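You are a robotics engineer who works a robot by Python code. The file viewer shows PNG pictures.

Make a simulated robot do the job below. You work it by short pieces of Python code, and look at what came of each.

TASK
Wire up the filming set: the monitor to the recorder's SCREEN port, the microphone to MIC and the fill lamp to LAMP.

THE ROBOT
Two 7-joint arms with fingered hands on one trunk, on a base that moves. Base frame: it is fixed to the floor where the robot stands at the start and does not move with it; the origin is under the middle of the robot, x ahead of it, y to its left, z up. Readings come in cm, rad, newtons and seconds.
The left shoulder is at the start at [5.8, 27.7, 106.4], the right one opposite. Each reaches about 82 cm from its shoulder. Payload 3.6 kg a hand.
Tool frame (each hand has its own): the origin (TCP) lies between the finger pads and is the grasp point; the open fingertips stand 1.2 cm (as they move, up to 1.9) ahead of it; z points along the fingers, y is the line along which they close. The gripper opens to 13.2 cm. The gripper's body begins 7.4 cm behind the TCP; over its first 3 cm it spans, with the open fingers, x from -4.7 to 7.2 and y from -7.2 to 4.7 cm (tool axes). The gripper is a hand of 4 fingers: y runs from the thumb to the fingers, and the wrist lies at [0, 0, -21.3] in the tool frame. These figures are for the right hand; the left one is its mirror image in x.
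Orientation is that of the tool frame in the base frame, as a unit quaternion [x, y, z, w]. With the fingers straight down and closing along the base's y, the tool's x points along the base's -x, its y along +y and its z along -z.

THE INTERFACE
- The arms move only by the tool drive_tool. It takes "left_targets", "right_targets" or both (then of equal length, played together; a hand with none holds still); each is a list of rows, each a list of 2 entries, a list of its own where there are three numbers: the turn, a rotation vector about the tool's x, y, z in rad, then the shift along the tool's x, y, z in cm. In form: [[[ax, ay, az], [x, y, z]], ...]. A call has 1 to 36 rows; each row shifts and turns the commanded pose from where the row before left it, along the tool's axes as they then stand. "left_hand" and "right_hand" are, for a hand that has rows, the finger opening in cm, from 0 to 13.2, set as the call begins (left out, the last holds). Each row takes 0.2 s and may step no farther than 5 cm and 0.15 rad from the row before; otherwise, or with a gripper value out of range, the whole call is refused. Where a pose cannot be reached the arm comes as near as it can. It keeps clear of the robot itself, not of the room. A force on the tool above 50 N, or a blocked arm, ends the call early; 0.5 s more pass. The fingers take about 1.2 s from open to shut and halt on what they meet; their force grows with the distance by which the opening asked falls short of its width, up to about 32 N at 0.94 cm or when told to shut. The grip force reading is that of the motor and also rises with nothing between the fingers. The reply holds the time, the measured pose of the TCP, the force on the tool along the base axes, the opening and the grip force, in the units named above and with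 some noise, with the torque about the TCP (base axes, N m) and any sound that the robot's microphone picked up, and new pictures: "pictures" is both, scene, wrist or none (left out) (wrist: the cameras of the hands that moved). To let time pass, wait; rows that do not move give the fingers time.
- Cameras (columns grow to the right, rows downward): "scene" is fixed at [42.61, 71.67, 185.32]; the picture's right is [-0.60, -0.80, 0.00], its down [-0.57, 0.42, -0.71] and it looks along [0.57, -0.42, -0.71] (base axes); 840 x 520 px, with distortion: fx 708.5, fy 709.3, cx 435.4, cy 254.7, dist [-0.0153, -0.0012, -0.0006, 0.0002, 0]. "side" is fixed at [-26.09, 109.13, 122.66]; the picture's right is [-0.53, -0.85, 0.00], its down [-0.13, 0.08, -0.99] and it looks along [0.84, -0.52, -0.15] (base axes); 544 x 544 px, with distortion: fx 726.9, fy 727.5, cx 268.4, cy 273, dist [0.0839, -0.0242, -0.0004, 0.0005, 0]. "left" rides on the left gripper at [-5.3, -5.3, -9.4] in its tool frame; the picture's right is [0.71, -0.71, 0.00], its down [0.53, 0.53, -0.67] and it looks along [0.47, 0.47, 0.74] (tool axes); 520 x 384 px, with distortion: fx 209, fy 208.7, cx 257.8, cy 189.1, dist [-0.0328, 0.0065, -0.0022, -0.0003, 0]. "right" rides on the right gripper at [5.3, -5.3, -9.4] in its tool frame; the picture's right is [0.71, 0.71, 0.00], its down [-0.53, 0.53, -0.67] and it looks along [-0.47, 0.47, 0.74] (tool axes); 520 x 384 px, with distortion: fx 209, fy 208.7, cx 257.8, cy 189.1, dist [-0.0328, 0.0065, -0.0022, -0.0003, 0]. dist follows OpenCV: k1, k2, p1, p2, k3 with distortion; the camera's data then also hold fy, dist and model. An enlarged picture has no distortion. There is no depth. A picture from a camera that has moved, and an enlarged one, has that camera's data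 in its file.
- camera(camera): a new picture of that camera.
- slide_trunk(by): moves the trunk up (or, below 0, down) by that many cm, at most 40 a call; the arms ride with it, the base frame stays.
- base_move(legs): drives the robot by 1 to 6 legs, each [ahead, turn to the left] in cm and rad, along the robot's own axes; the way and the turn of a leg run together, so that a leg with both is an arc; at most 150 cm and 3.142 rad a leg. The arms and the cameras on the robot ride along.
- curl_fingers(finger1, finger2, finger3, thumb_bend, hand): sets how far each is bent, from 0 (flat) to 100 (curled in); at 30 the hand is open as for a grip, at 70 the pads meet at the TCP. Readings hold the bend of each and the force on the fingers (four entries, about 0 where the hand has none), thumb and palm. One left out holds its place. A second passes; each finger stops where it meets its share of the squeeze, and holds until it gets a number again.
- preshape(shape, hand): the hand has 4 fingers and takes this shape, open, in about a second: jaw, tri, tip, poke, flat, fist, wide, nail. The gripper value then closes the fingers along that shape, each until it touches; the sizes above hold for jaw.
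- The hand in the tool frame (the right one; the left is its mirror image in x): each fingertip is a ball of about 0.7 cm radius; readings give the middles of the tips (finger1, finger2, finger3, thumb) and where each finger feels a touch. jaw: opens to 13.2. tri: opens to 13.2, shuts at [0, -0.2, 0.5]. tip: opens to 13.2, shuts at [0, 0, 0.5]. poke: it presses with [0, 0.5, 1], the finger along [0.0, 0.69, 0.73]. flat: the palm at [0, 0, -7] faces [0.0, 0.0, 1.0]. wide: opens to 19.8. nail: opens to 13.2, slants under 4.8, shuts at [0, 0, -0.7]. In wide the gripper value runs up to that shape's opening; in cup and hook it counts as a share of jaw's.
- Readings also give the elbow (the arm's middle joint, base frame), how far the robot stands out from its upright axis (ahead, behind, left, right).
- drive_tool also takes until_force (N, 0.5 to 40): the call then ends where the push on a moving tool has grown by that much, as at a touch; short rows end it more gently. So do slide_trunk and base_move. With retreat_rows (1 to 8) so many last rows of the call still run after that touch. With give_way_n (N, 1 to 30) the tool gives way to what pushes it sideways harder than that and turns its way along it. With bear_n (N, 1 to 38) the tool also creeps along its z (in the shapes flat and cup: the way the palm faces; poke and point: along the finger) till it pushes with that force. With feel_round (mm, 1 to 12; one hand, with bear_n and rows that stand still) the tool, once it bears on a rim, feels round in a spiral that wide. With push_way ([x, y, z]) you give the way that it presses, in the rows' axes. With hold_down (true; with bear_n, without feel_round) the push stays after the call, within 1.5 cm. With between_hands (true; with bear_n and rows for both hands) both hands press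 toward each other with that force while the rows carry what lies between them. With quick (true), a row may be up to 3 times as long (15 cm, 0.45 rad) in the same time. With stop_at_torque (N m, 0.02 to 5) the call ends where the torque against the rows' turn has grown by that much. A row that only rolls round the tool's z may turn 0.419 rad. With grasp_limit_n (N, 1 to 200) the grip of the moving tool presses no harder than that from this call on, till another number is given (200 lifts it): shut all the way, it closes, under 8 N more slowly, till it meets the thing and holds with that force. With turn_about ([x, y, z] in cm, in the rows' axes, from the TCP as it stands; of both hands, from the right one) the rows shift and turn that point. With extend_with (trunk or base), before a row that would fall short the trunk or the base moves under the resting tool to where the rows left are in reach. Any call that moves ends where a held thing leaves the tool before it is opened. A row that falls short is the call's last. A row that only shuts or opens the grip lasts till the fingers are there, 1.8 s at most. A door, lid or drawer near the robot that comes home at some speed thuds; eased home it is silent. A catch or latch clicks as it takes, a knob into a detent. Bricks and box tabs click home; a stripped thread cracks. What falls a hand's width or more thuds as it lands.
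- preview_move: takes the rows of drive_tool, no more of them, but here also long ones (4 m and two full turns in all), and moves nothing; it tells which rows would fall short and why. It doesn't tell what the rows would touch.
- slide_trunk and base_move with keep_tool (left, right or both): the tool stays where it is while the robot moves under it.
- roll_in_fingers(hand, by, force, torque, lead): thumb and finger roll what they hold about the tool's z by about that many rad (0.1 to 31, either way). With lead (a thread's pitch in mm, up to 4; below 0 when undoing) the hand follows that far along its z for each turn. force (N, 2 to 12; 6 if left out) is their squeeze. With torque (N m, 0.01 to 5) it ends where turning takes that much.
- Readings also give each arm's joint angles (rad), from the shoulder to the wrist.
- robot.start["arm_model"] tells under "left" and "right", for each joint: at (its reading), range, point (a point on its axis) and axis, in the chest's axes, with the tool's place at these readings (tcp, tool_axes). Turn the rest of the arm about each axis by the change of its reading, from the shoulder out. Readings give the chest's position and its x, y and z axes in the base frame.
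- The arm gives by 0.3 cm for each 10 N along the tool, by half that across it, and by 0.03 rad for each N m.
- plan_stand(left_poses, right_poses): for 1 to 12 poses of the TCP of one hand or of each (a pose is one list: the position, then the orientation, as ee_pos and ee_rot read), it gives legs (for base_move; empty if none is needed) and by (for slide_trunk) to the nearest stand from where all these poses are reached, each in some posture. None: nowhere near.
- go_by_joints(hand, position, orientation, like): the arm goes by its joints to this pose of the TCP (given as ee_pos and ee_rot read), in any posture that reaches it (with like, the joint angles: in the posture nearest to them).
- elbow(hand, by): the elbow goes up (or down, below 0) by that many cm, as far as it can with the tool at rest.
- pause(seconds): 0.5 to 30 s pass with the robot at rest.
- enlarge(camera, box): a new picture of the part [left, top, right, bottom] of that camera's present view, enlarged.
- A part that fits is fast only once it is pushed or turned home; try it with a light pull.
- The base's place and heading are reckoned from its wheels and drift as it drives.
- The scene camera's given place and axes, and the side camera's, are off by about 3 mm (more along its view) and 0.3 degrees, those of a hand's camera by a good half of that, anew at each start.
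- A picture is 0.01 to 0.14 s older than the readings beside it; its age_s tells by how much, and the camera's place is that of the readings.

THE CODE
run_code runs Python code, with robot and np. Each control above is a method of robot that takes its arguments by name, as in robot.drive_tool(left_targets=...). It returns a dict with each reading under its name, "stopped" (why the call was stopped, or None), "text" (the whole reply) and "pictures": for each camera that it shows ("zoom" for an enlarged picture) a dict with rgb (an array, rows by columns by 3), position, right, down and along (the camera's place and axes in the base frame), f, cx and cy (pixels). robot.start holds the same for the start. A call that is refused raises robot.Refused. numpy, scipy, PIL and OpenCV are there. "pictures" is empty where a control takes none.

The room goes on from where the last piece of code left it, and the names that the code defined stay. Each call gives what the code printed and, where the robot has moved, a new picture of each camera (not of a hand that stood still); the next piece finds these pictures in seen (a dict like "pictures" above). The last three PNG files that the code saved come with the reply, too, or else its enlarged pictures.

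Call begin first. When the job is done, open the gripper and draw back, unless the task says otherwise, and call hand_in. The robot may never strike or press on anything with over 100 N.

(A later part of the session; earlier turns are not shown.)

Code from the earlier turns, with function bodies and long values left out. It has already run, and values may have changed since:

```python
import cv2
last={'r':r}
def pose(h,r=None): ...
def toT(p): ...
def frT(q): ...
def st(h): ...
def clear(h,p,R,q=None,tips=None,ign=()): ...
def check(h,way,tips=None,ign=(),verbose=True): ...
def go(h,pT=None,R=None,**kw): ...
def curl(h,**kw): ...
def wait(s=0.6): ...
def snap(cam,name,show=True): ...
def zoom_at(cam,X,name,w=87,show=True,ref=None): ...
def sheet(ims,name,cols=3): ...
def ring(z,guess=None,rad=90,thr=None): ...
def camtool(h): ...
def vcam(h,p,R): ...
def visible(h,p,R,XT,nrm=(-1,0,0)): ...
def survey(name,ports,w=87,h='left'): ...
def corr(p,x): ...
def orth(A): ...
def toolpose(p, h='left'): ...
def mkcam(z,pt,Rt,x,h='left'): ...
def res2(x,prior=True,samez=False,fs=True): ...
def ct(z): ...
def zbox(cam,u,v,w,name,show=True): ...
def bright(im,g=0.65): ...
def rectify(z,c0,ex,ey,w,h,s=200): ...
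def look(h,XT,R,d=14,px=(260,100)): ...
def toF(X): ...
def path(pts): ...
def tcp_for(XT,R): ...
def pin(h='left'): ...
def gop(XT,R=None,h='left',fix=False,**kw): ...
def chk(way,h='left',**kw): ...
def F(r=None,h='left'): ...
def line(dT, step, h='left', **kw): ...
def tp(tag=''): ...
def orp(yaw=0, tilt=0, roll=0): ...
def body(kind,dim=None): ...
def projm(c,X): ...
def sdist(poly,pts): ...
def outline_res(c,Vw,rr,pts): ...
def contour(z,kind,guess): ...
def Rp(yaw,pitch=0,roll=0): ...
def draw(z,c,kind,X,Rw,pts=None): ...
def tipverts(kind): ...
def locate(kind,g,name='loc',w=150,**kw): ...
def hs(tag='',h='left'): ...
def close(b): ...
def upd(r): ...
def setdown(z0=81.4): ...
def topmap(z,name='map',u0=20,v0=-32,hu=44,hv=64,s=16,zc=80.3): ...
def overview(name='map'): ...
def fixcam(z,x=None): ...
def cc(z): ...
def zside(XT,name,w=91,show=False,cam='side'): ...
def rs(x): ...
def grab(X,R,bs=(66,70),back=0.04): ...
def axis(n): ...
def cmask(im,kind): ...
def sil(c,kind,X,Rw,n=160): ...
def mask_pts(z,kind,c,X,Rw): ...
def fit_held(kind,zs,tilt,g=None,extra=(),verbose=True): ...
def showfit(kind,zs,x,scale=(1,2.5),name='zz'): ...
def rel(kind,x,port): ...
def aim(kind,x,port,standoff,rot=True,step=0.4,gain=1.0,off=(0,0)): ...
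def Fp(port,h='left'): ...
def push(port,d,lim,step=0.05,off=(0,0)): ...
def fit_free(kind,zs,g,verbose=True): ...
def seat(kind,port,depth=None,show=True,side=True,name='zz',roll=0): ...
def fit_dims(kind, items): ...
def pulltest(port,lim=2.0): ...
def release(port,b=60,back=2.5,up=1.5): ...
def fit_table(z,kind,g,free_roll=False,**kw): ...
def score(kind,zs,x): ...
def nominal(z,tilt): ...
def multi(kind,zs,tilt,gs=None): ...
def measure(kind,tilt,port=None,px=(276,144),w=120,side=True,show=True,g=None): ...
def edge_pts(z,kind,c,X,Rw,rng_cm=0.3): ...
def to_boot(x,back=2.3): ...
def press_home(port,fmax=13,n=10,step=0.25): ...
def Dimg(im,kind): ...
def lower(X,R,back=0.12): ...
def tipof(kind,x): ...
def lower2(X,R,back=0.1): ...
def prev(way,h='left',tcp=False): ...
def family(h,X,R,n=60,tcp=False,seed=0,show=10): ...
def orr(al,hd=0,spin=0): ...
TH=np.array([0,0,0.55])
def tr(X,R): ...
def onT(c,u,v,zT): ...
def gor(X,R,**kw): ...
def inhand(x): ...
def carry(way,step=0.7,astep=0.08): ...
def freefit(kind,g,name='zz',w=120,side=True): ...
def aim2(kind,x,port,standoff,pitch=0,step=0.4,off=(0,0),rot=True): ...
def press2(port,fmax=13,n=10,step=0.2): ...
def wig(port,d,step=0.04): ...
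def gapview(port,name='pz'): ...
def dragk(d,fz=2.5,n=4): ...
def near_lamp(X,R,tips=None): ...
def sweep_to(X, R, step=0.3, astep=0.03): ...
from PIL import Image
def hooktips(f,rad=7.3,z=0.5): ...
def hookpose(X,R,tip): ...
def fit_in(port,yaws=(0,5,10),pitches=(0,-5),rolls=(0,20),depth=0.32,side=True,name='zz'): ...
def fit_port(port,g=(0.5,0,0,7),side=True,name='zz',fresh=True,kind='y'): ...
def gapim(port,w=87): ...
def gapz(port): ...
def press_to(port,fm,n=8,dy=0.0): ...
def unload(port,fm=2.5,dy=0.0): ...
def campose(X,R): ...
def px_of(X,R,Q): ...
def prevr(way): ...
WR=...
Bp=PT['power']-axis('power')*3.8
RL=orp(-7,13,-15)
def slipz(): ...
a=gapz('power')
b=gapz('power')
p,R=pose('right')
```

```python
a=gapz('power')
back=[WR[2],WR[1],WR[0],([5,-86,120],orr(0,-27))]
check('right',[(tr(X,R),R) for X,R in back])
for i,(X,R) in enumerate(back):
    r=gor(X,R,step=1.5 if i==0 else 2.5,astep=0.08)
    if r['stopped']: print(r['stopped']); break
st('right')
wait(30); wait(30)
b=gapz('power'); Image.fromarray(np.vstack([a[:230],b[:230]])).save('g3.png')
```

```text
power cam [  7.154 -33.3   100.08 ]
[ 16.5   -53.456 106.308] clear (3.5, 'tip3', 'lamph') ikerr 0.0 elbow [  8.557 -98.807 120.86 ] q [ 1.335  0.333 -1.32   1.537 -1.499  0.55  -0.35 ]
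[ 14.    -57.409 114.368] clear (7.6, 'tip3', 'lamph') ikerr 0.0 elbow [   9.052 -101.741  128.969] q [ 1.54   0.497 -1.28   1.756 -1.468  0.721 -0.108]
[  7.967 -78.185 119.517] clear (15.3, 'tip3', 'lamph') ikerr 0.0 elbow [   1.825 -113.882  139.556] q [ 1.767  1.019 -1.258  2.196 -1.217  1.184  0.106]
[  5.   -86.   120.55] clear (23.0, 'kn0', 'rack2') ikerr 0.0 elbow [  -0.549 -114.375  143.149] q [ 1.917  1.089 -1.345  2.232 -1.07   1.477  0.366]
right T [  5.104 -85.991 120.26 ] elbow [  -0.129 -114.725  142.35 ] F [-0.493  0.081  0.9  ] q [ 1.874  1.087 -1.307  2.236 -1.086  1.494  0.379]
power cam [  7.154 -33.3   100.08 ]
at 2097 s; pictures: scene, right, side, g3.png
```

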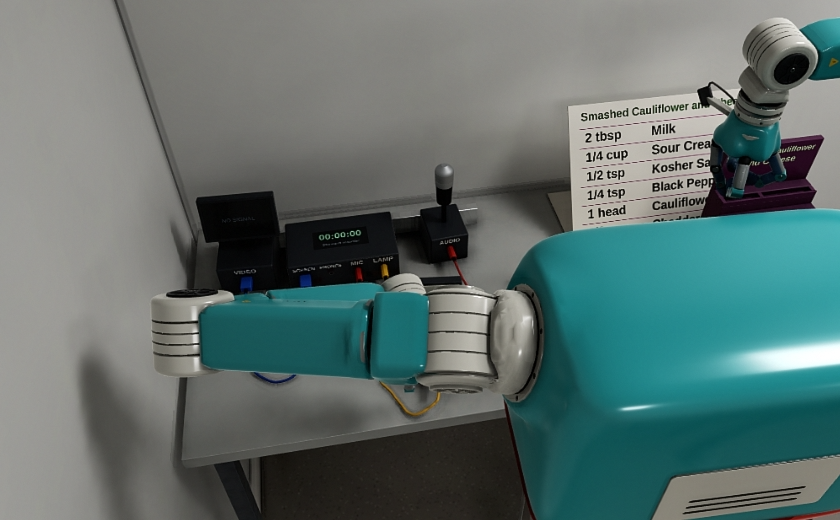

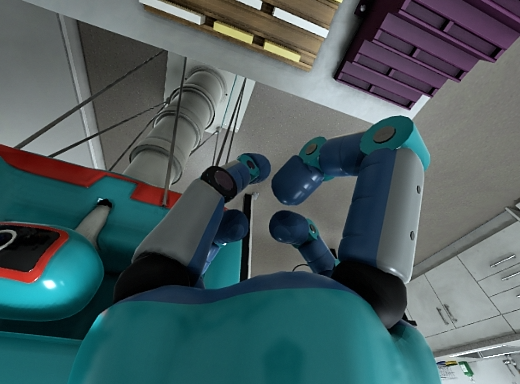

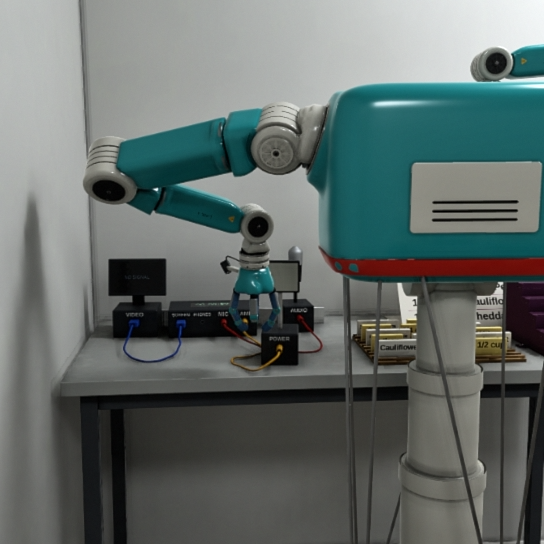

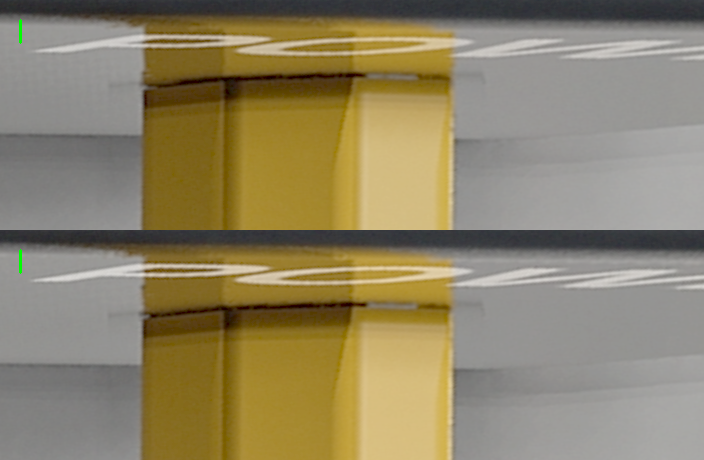

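```python
w7=[([6,-32,90],orp(-5,5)),([15,-29,92],orp(0,3)),([29,-35,91],orp(0,12))]
w8=[([26,-32,102],orp(0,5)),([20,-36,116],orp(0,0))]
if chk(w7+w8)>1.5:
    for X,R in w7: gop(X,R,step=1.5)
    wait(0.5); ims=[gapim('screen'),gapim('mic'),gapim('lamp')]; sheet(ims,'g1')
    for X,R in w8: gop(X,R,step=2.0)
    wait(0.5); st('left')
```

```text
[  5.957 -31.996  90.498] clear (3.7, 'elbow', 'wall') ikerr 0.0 elbow [-10.17  -10.926 125.733] q [ 0.575  1.543 -1.172  2.312 -2.096  1.06   1.028]
[ 14.974 -29.     92.499] clear (4.0, 'elbow', 'wall') ikerr 0.0 elbow [ -6.774 -12.233 125.199] q [ 0.735  1.454 -1.126  1.983 -1.813  1.146  0.806]
[ 28.896 -35.     91.489] clear (5.3, 'tip0', 'rec') ikerr 0.0 elbow [  1.752 -18.8   120.009] q [ 0.911  1.084 -1.132  1.571 -1.937  1.168  0.77 ]
[ 25.956 -32.    102.498] clear (7.3, 'tip0', 'rec') ikerr 0.0 elbow [ -0.006 -16.172 126.17 ] q [ 1.035  1.274 -1.046  1.687 -1.668  1.422  0.689]
[ 20.  -36.  116.5] clear (8.7, 'elbow', 'wall') ikerr 0.0 elbow [ -0.37  -16.232 132.12 ] q [ 1.269  1.359 -0.935  1.864 -1.391  1.751  0.872]
left T [ 20.126 -36.062 116.48 ] elbow [ -0.329 -16.328 131.95 ] F [-0.883 -0.685 -0.7  ] q [ 1.302  1.368 -0.944  1.866 -1.37   1.763  0.88 ]
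at 2109 s; pictures: scene, left, side, g1.png
```

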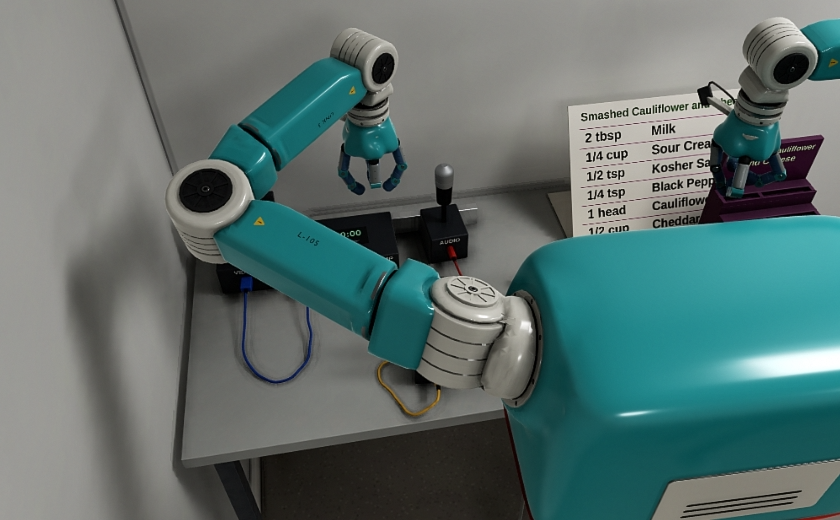

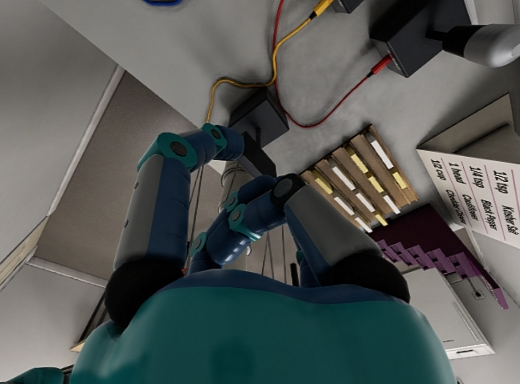

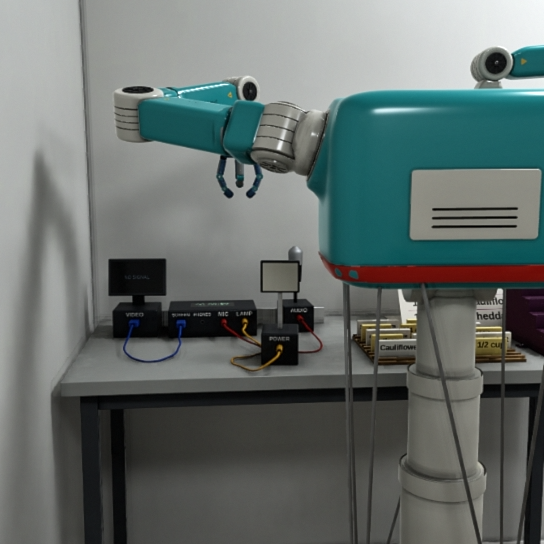

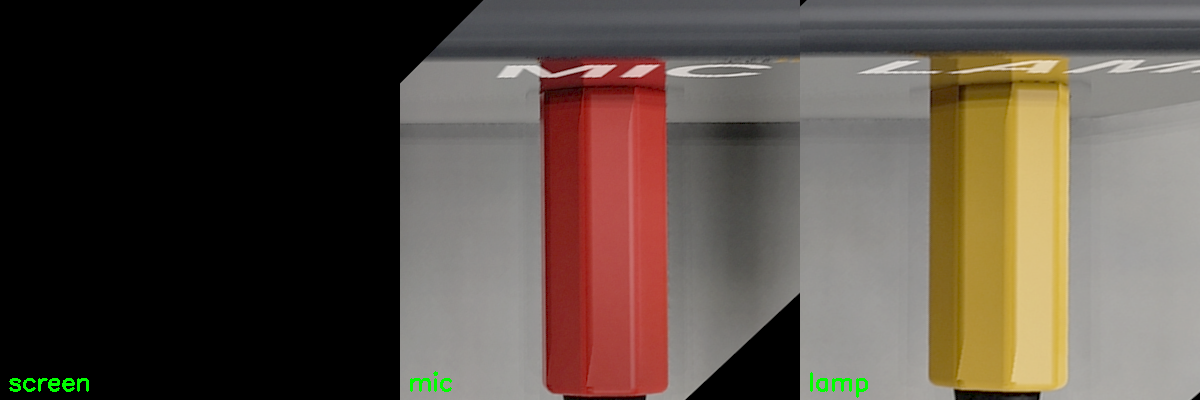

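```python
w9=[([26,-28,100],orp(0,8)),([29.7,-26,90],orp(0,12)),([31.2,-16,90],orp(-3,12)),([26,-24,102],orp(0,5)),([16,-36,118],orp(0,0))]
if chk(w9)>1.5:
    gop(*w9[0],step=2); gop(*w9[1],step=1.5); wait(0.5); a=gapz('screen')
    gop(*w9[2],step=1.5); wait(0.5); b=gapz('video'); Image.fromarray(np.vstack([a[:230],b[:230]])).save('g3.png')
    gop(*w9[3],step=2); gop(*w9[4],step=2.5)
    upd(robot.preshape(shape='jaw',hand='left')); upd(robot.preshape(shape='jaw',hand='right'))
    r=upd(robot.drive_tool(left_targets=[[[0,0,0],[0,0,0]]]*3,right_targets=[[[0,0,0],[0,0,0]]]*3,left_hand=13.2,right_hand=13.2))
    st('left'); st('right'); print({k:r[k] for k in r if 'open' in k or 'grip' in k})
    print(clear('left',*pose('left'),np.array(r['left_joint angles']))[:2],clear('right',*pose('right'),np.array(r['right_joint angles']))[:2])
    zbox('side',222,315,250,'fin',True)
    s0=robot.start['pictures']['side']['rgb']; s1=robot.camera(camera='side')['pictures']['side']['rgb']
    cr=lambda s:cv2.resize(s[230:400,80:544],None,fx=2.2,fy=2.2,interpolation=cv2.INTER_CUBIC)
    Image.fromarray(np.vstack([cr(s0),cr(s1)])).save('cmp.png')
```

```text
[ 25.93  -28.    100.495] clear (7.2, 'elbow', 'wall') ikerr 0.0 elbow [ -2.247 -14.424 125.792] q [ 0.972  1.358 -1.051  1.689 -1.678  1.312  0.612]
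[ 29.596 -26.     90.489] clear (4.1, 'tip0', 'rec') ikerr 0.0 elbow [ -0.556 -16.319 120.389] q [ 0.861  1.192 -1.11   1.431 -1.806  1.078  0.507]
[ 31.096 -15.995  90.489] clear (3.3, 'tip2', 'rec') ikerr 0.0 elbow [ -0.874 -16.128 120.197] q [ 0.839  1.195 -1.061  1.086 -1.615  1.052  0.045]
[ 25.956 -24.    102.498] clear (4.9, 'cam', 'scr') ikerr 0.0 elbow [ -2.878 -14.024 126.945] q [ 0.995  1.398 -1.04   1.579 -1.586  1.378  0.462]
[ 16.  -36.  118.5] clear (6.5, 'elbow', 'wall') ikerr 0.0 elbow [ -2.682 -14.889 133.222] q [ 1.308  1.459 -0.901  1.998 -1.284  1.772  0.946]
screen cam [ 32.74  -20.837 100.75 ]
video cam [ 34.71  -11.107 100.76 ]
left T [ 15.813 -36.008 118.37 ] elbow [ -2.719 -14.596 133.39 ] F [-0.416  0.798 -0.6  ] q [ 1.257  1.459 -0.852  2.014 -1.292  1.78   0.953]
right T [  5.001 -85.966 120.34 ] elbow [  -0.18 -114.56  142.43] F [-0.351 -0.408 -0.5  ] q [ 1.881  1.087 -1.304  2.232 -1.077  1.499  0.379]
{'left_grip_width': 13.18, 'right_grip_width': 13.2}
[(7.6, 'elbow', 'wall'), (14.4, 'fore', 'wall')] [(18.6, 'tip0', 'rack2'), (20.2, 'mid0', 'rack2')]
at 2123 s; pictures: scene, right, left, side, g3.png, fin.png, cmp.png
```

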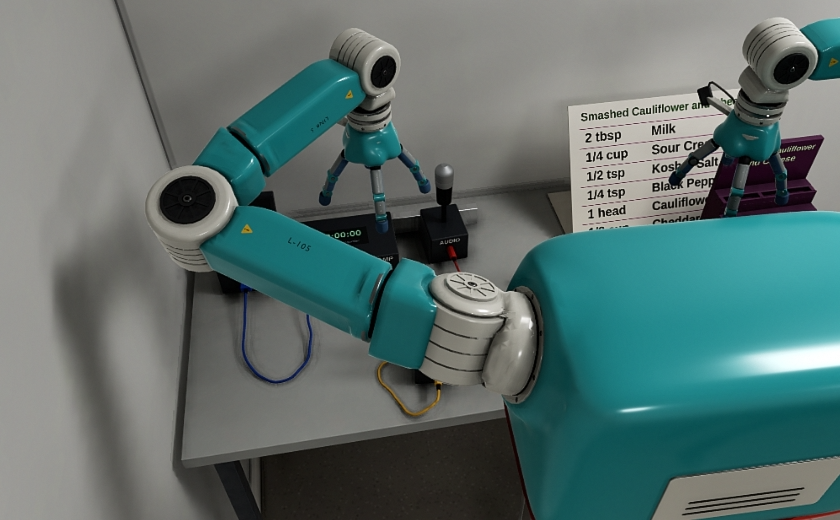

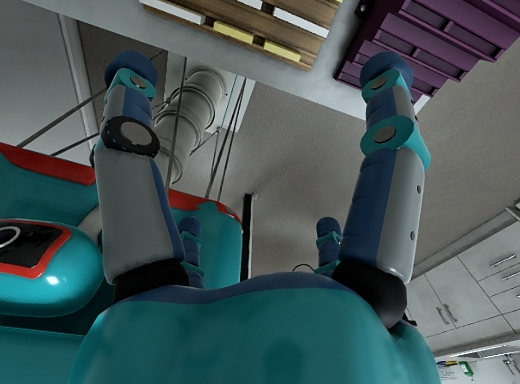

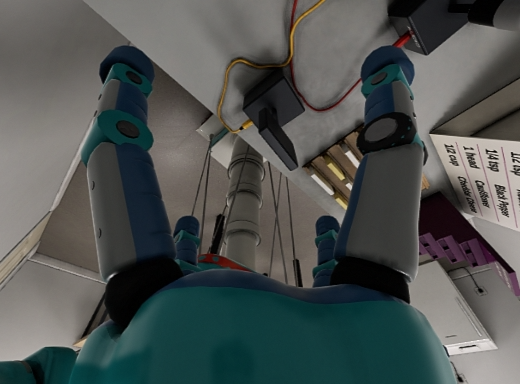

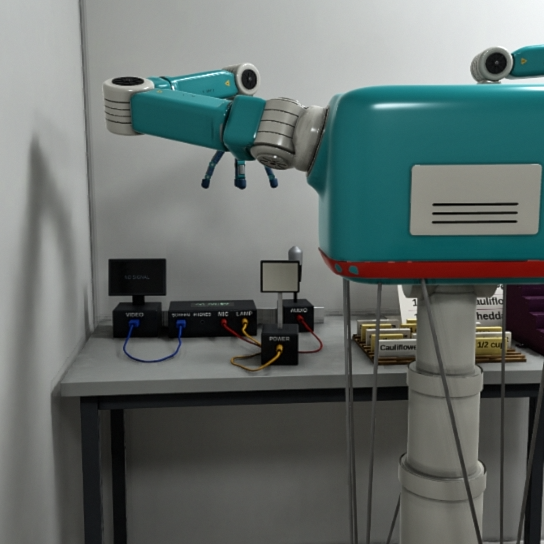

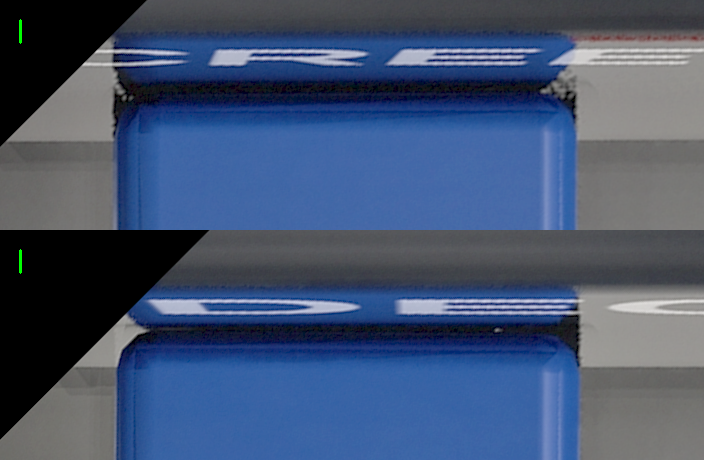

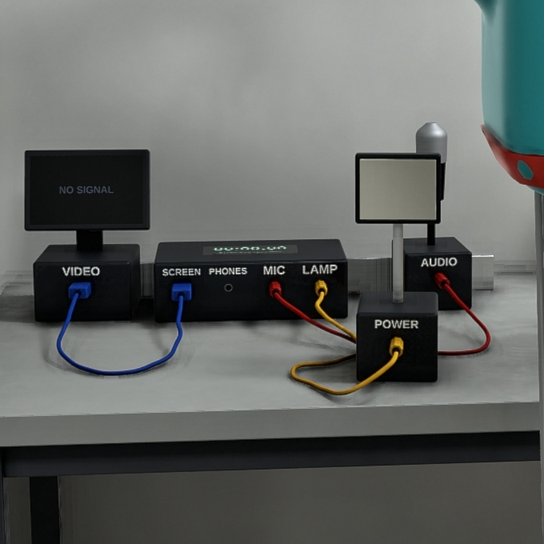

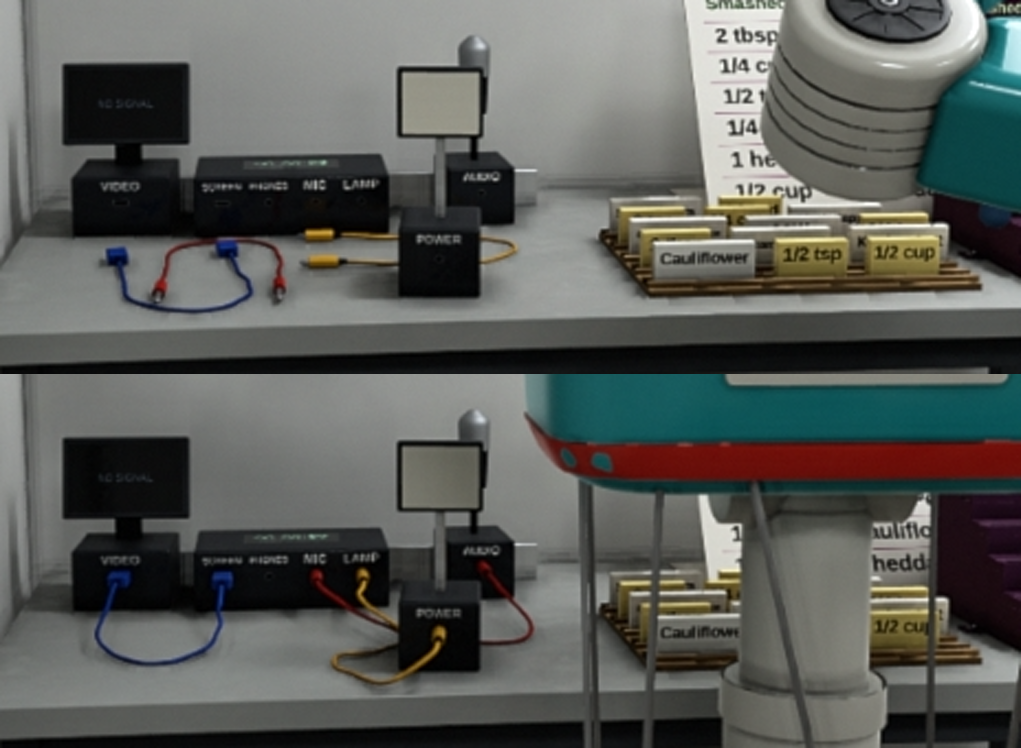

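Request:
hand_in()

```text
Handed in.
```

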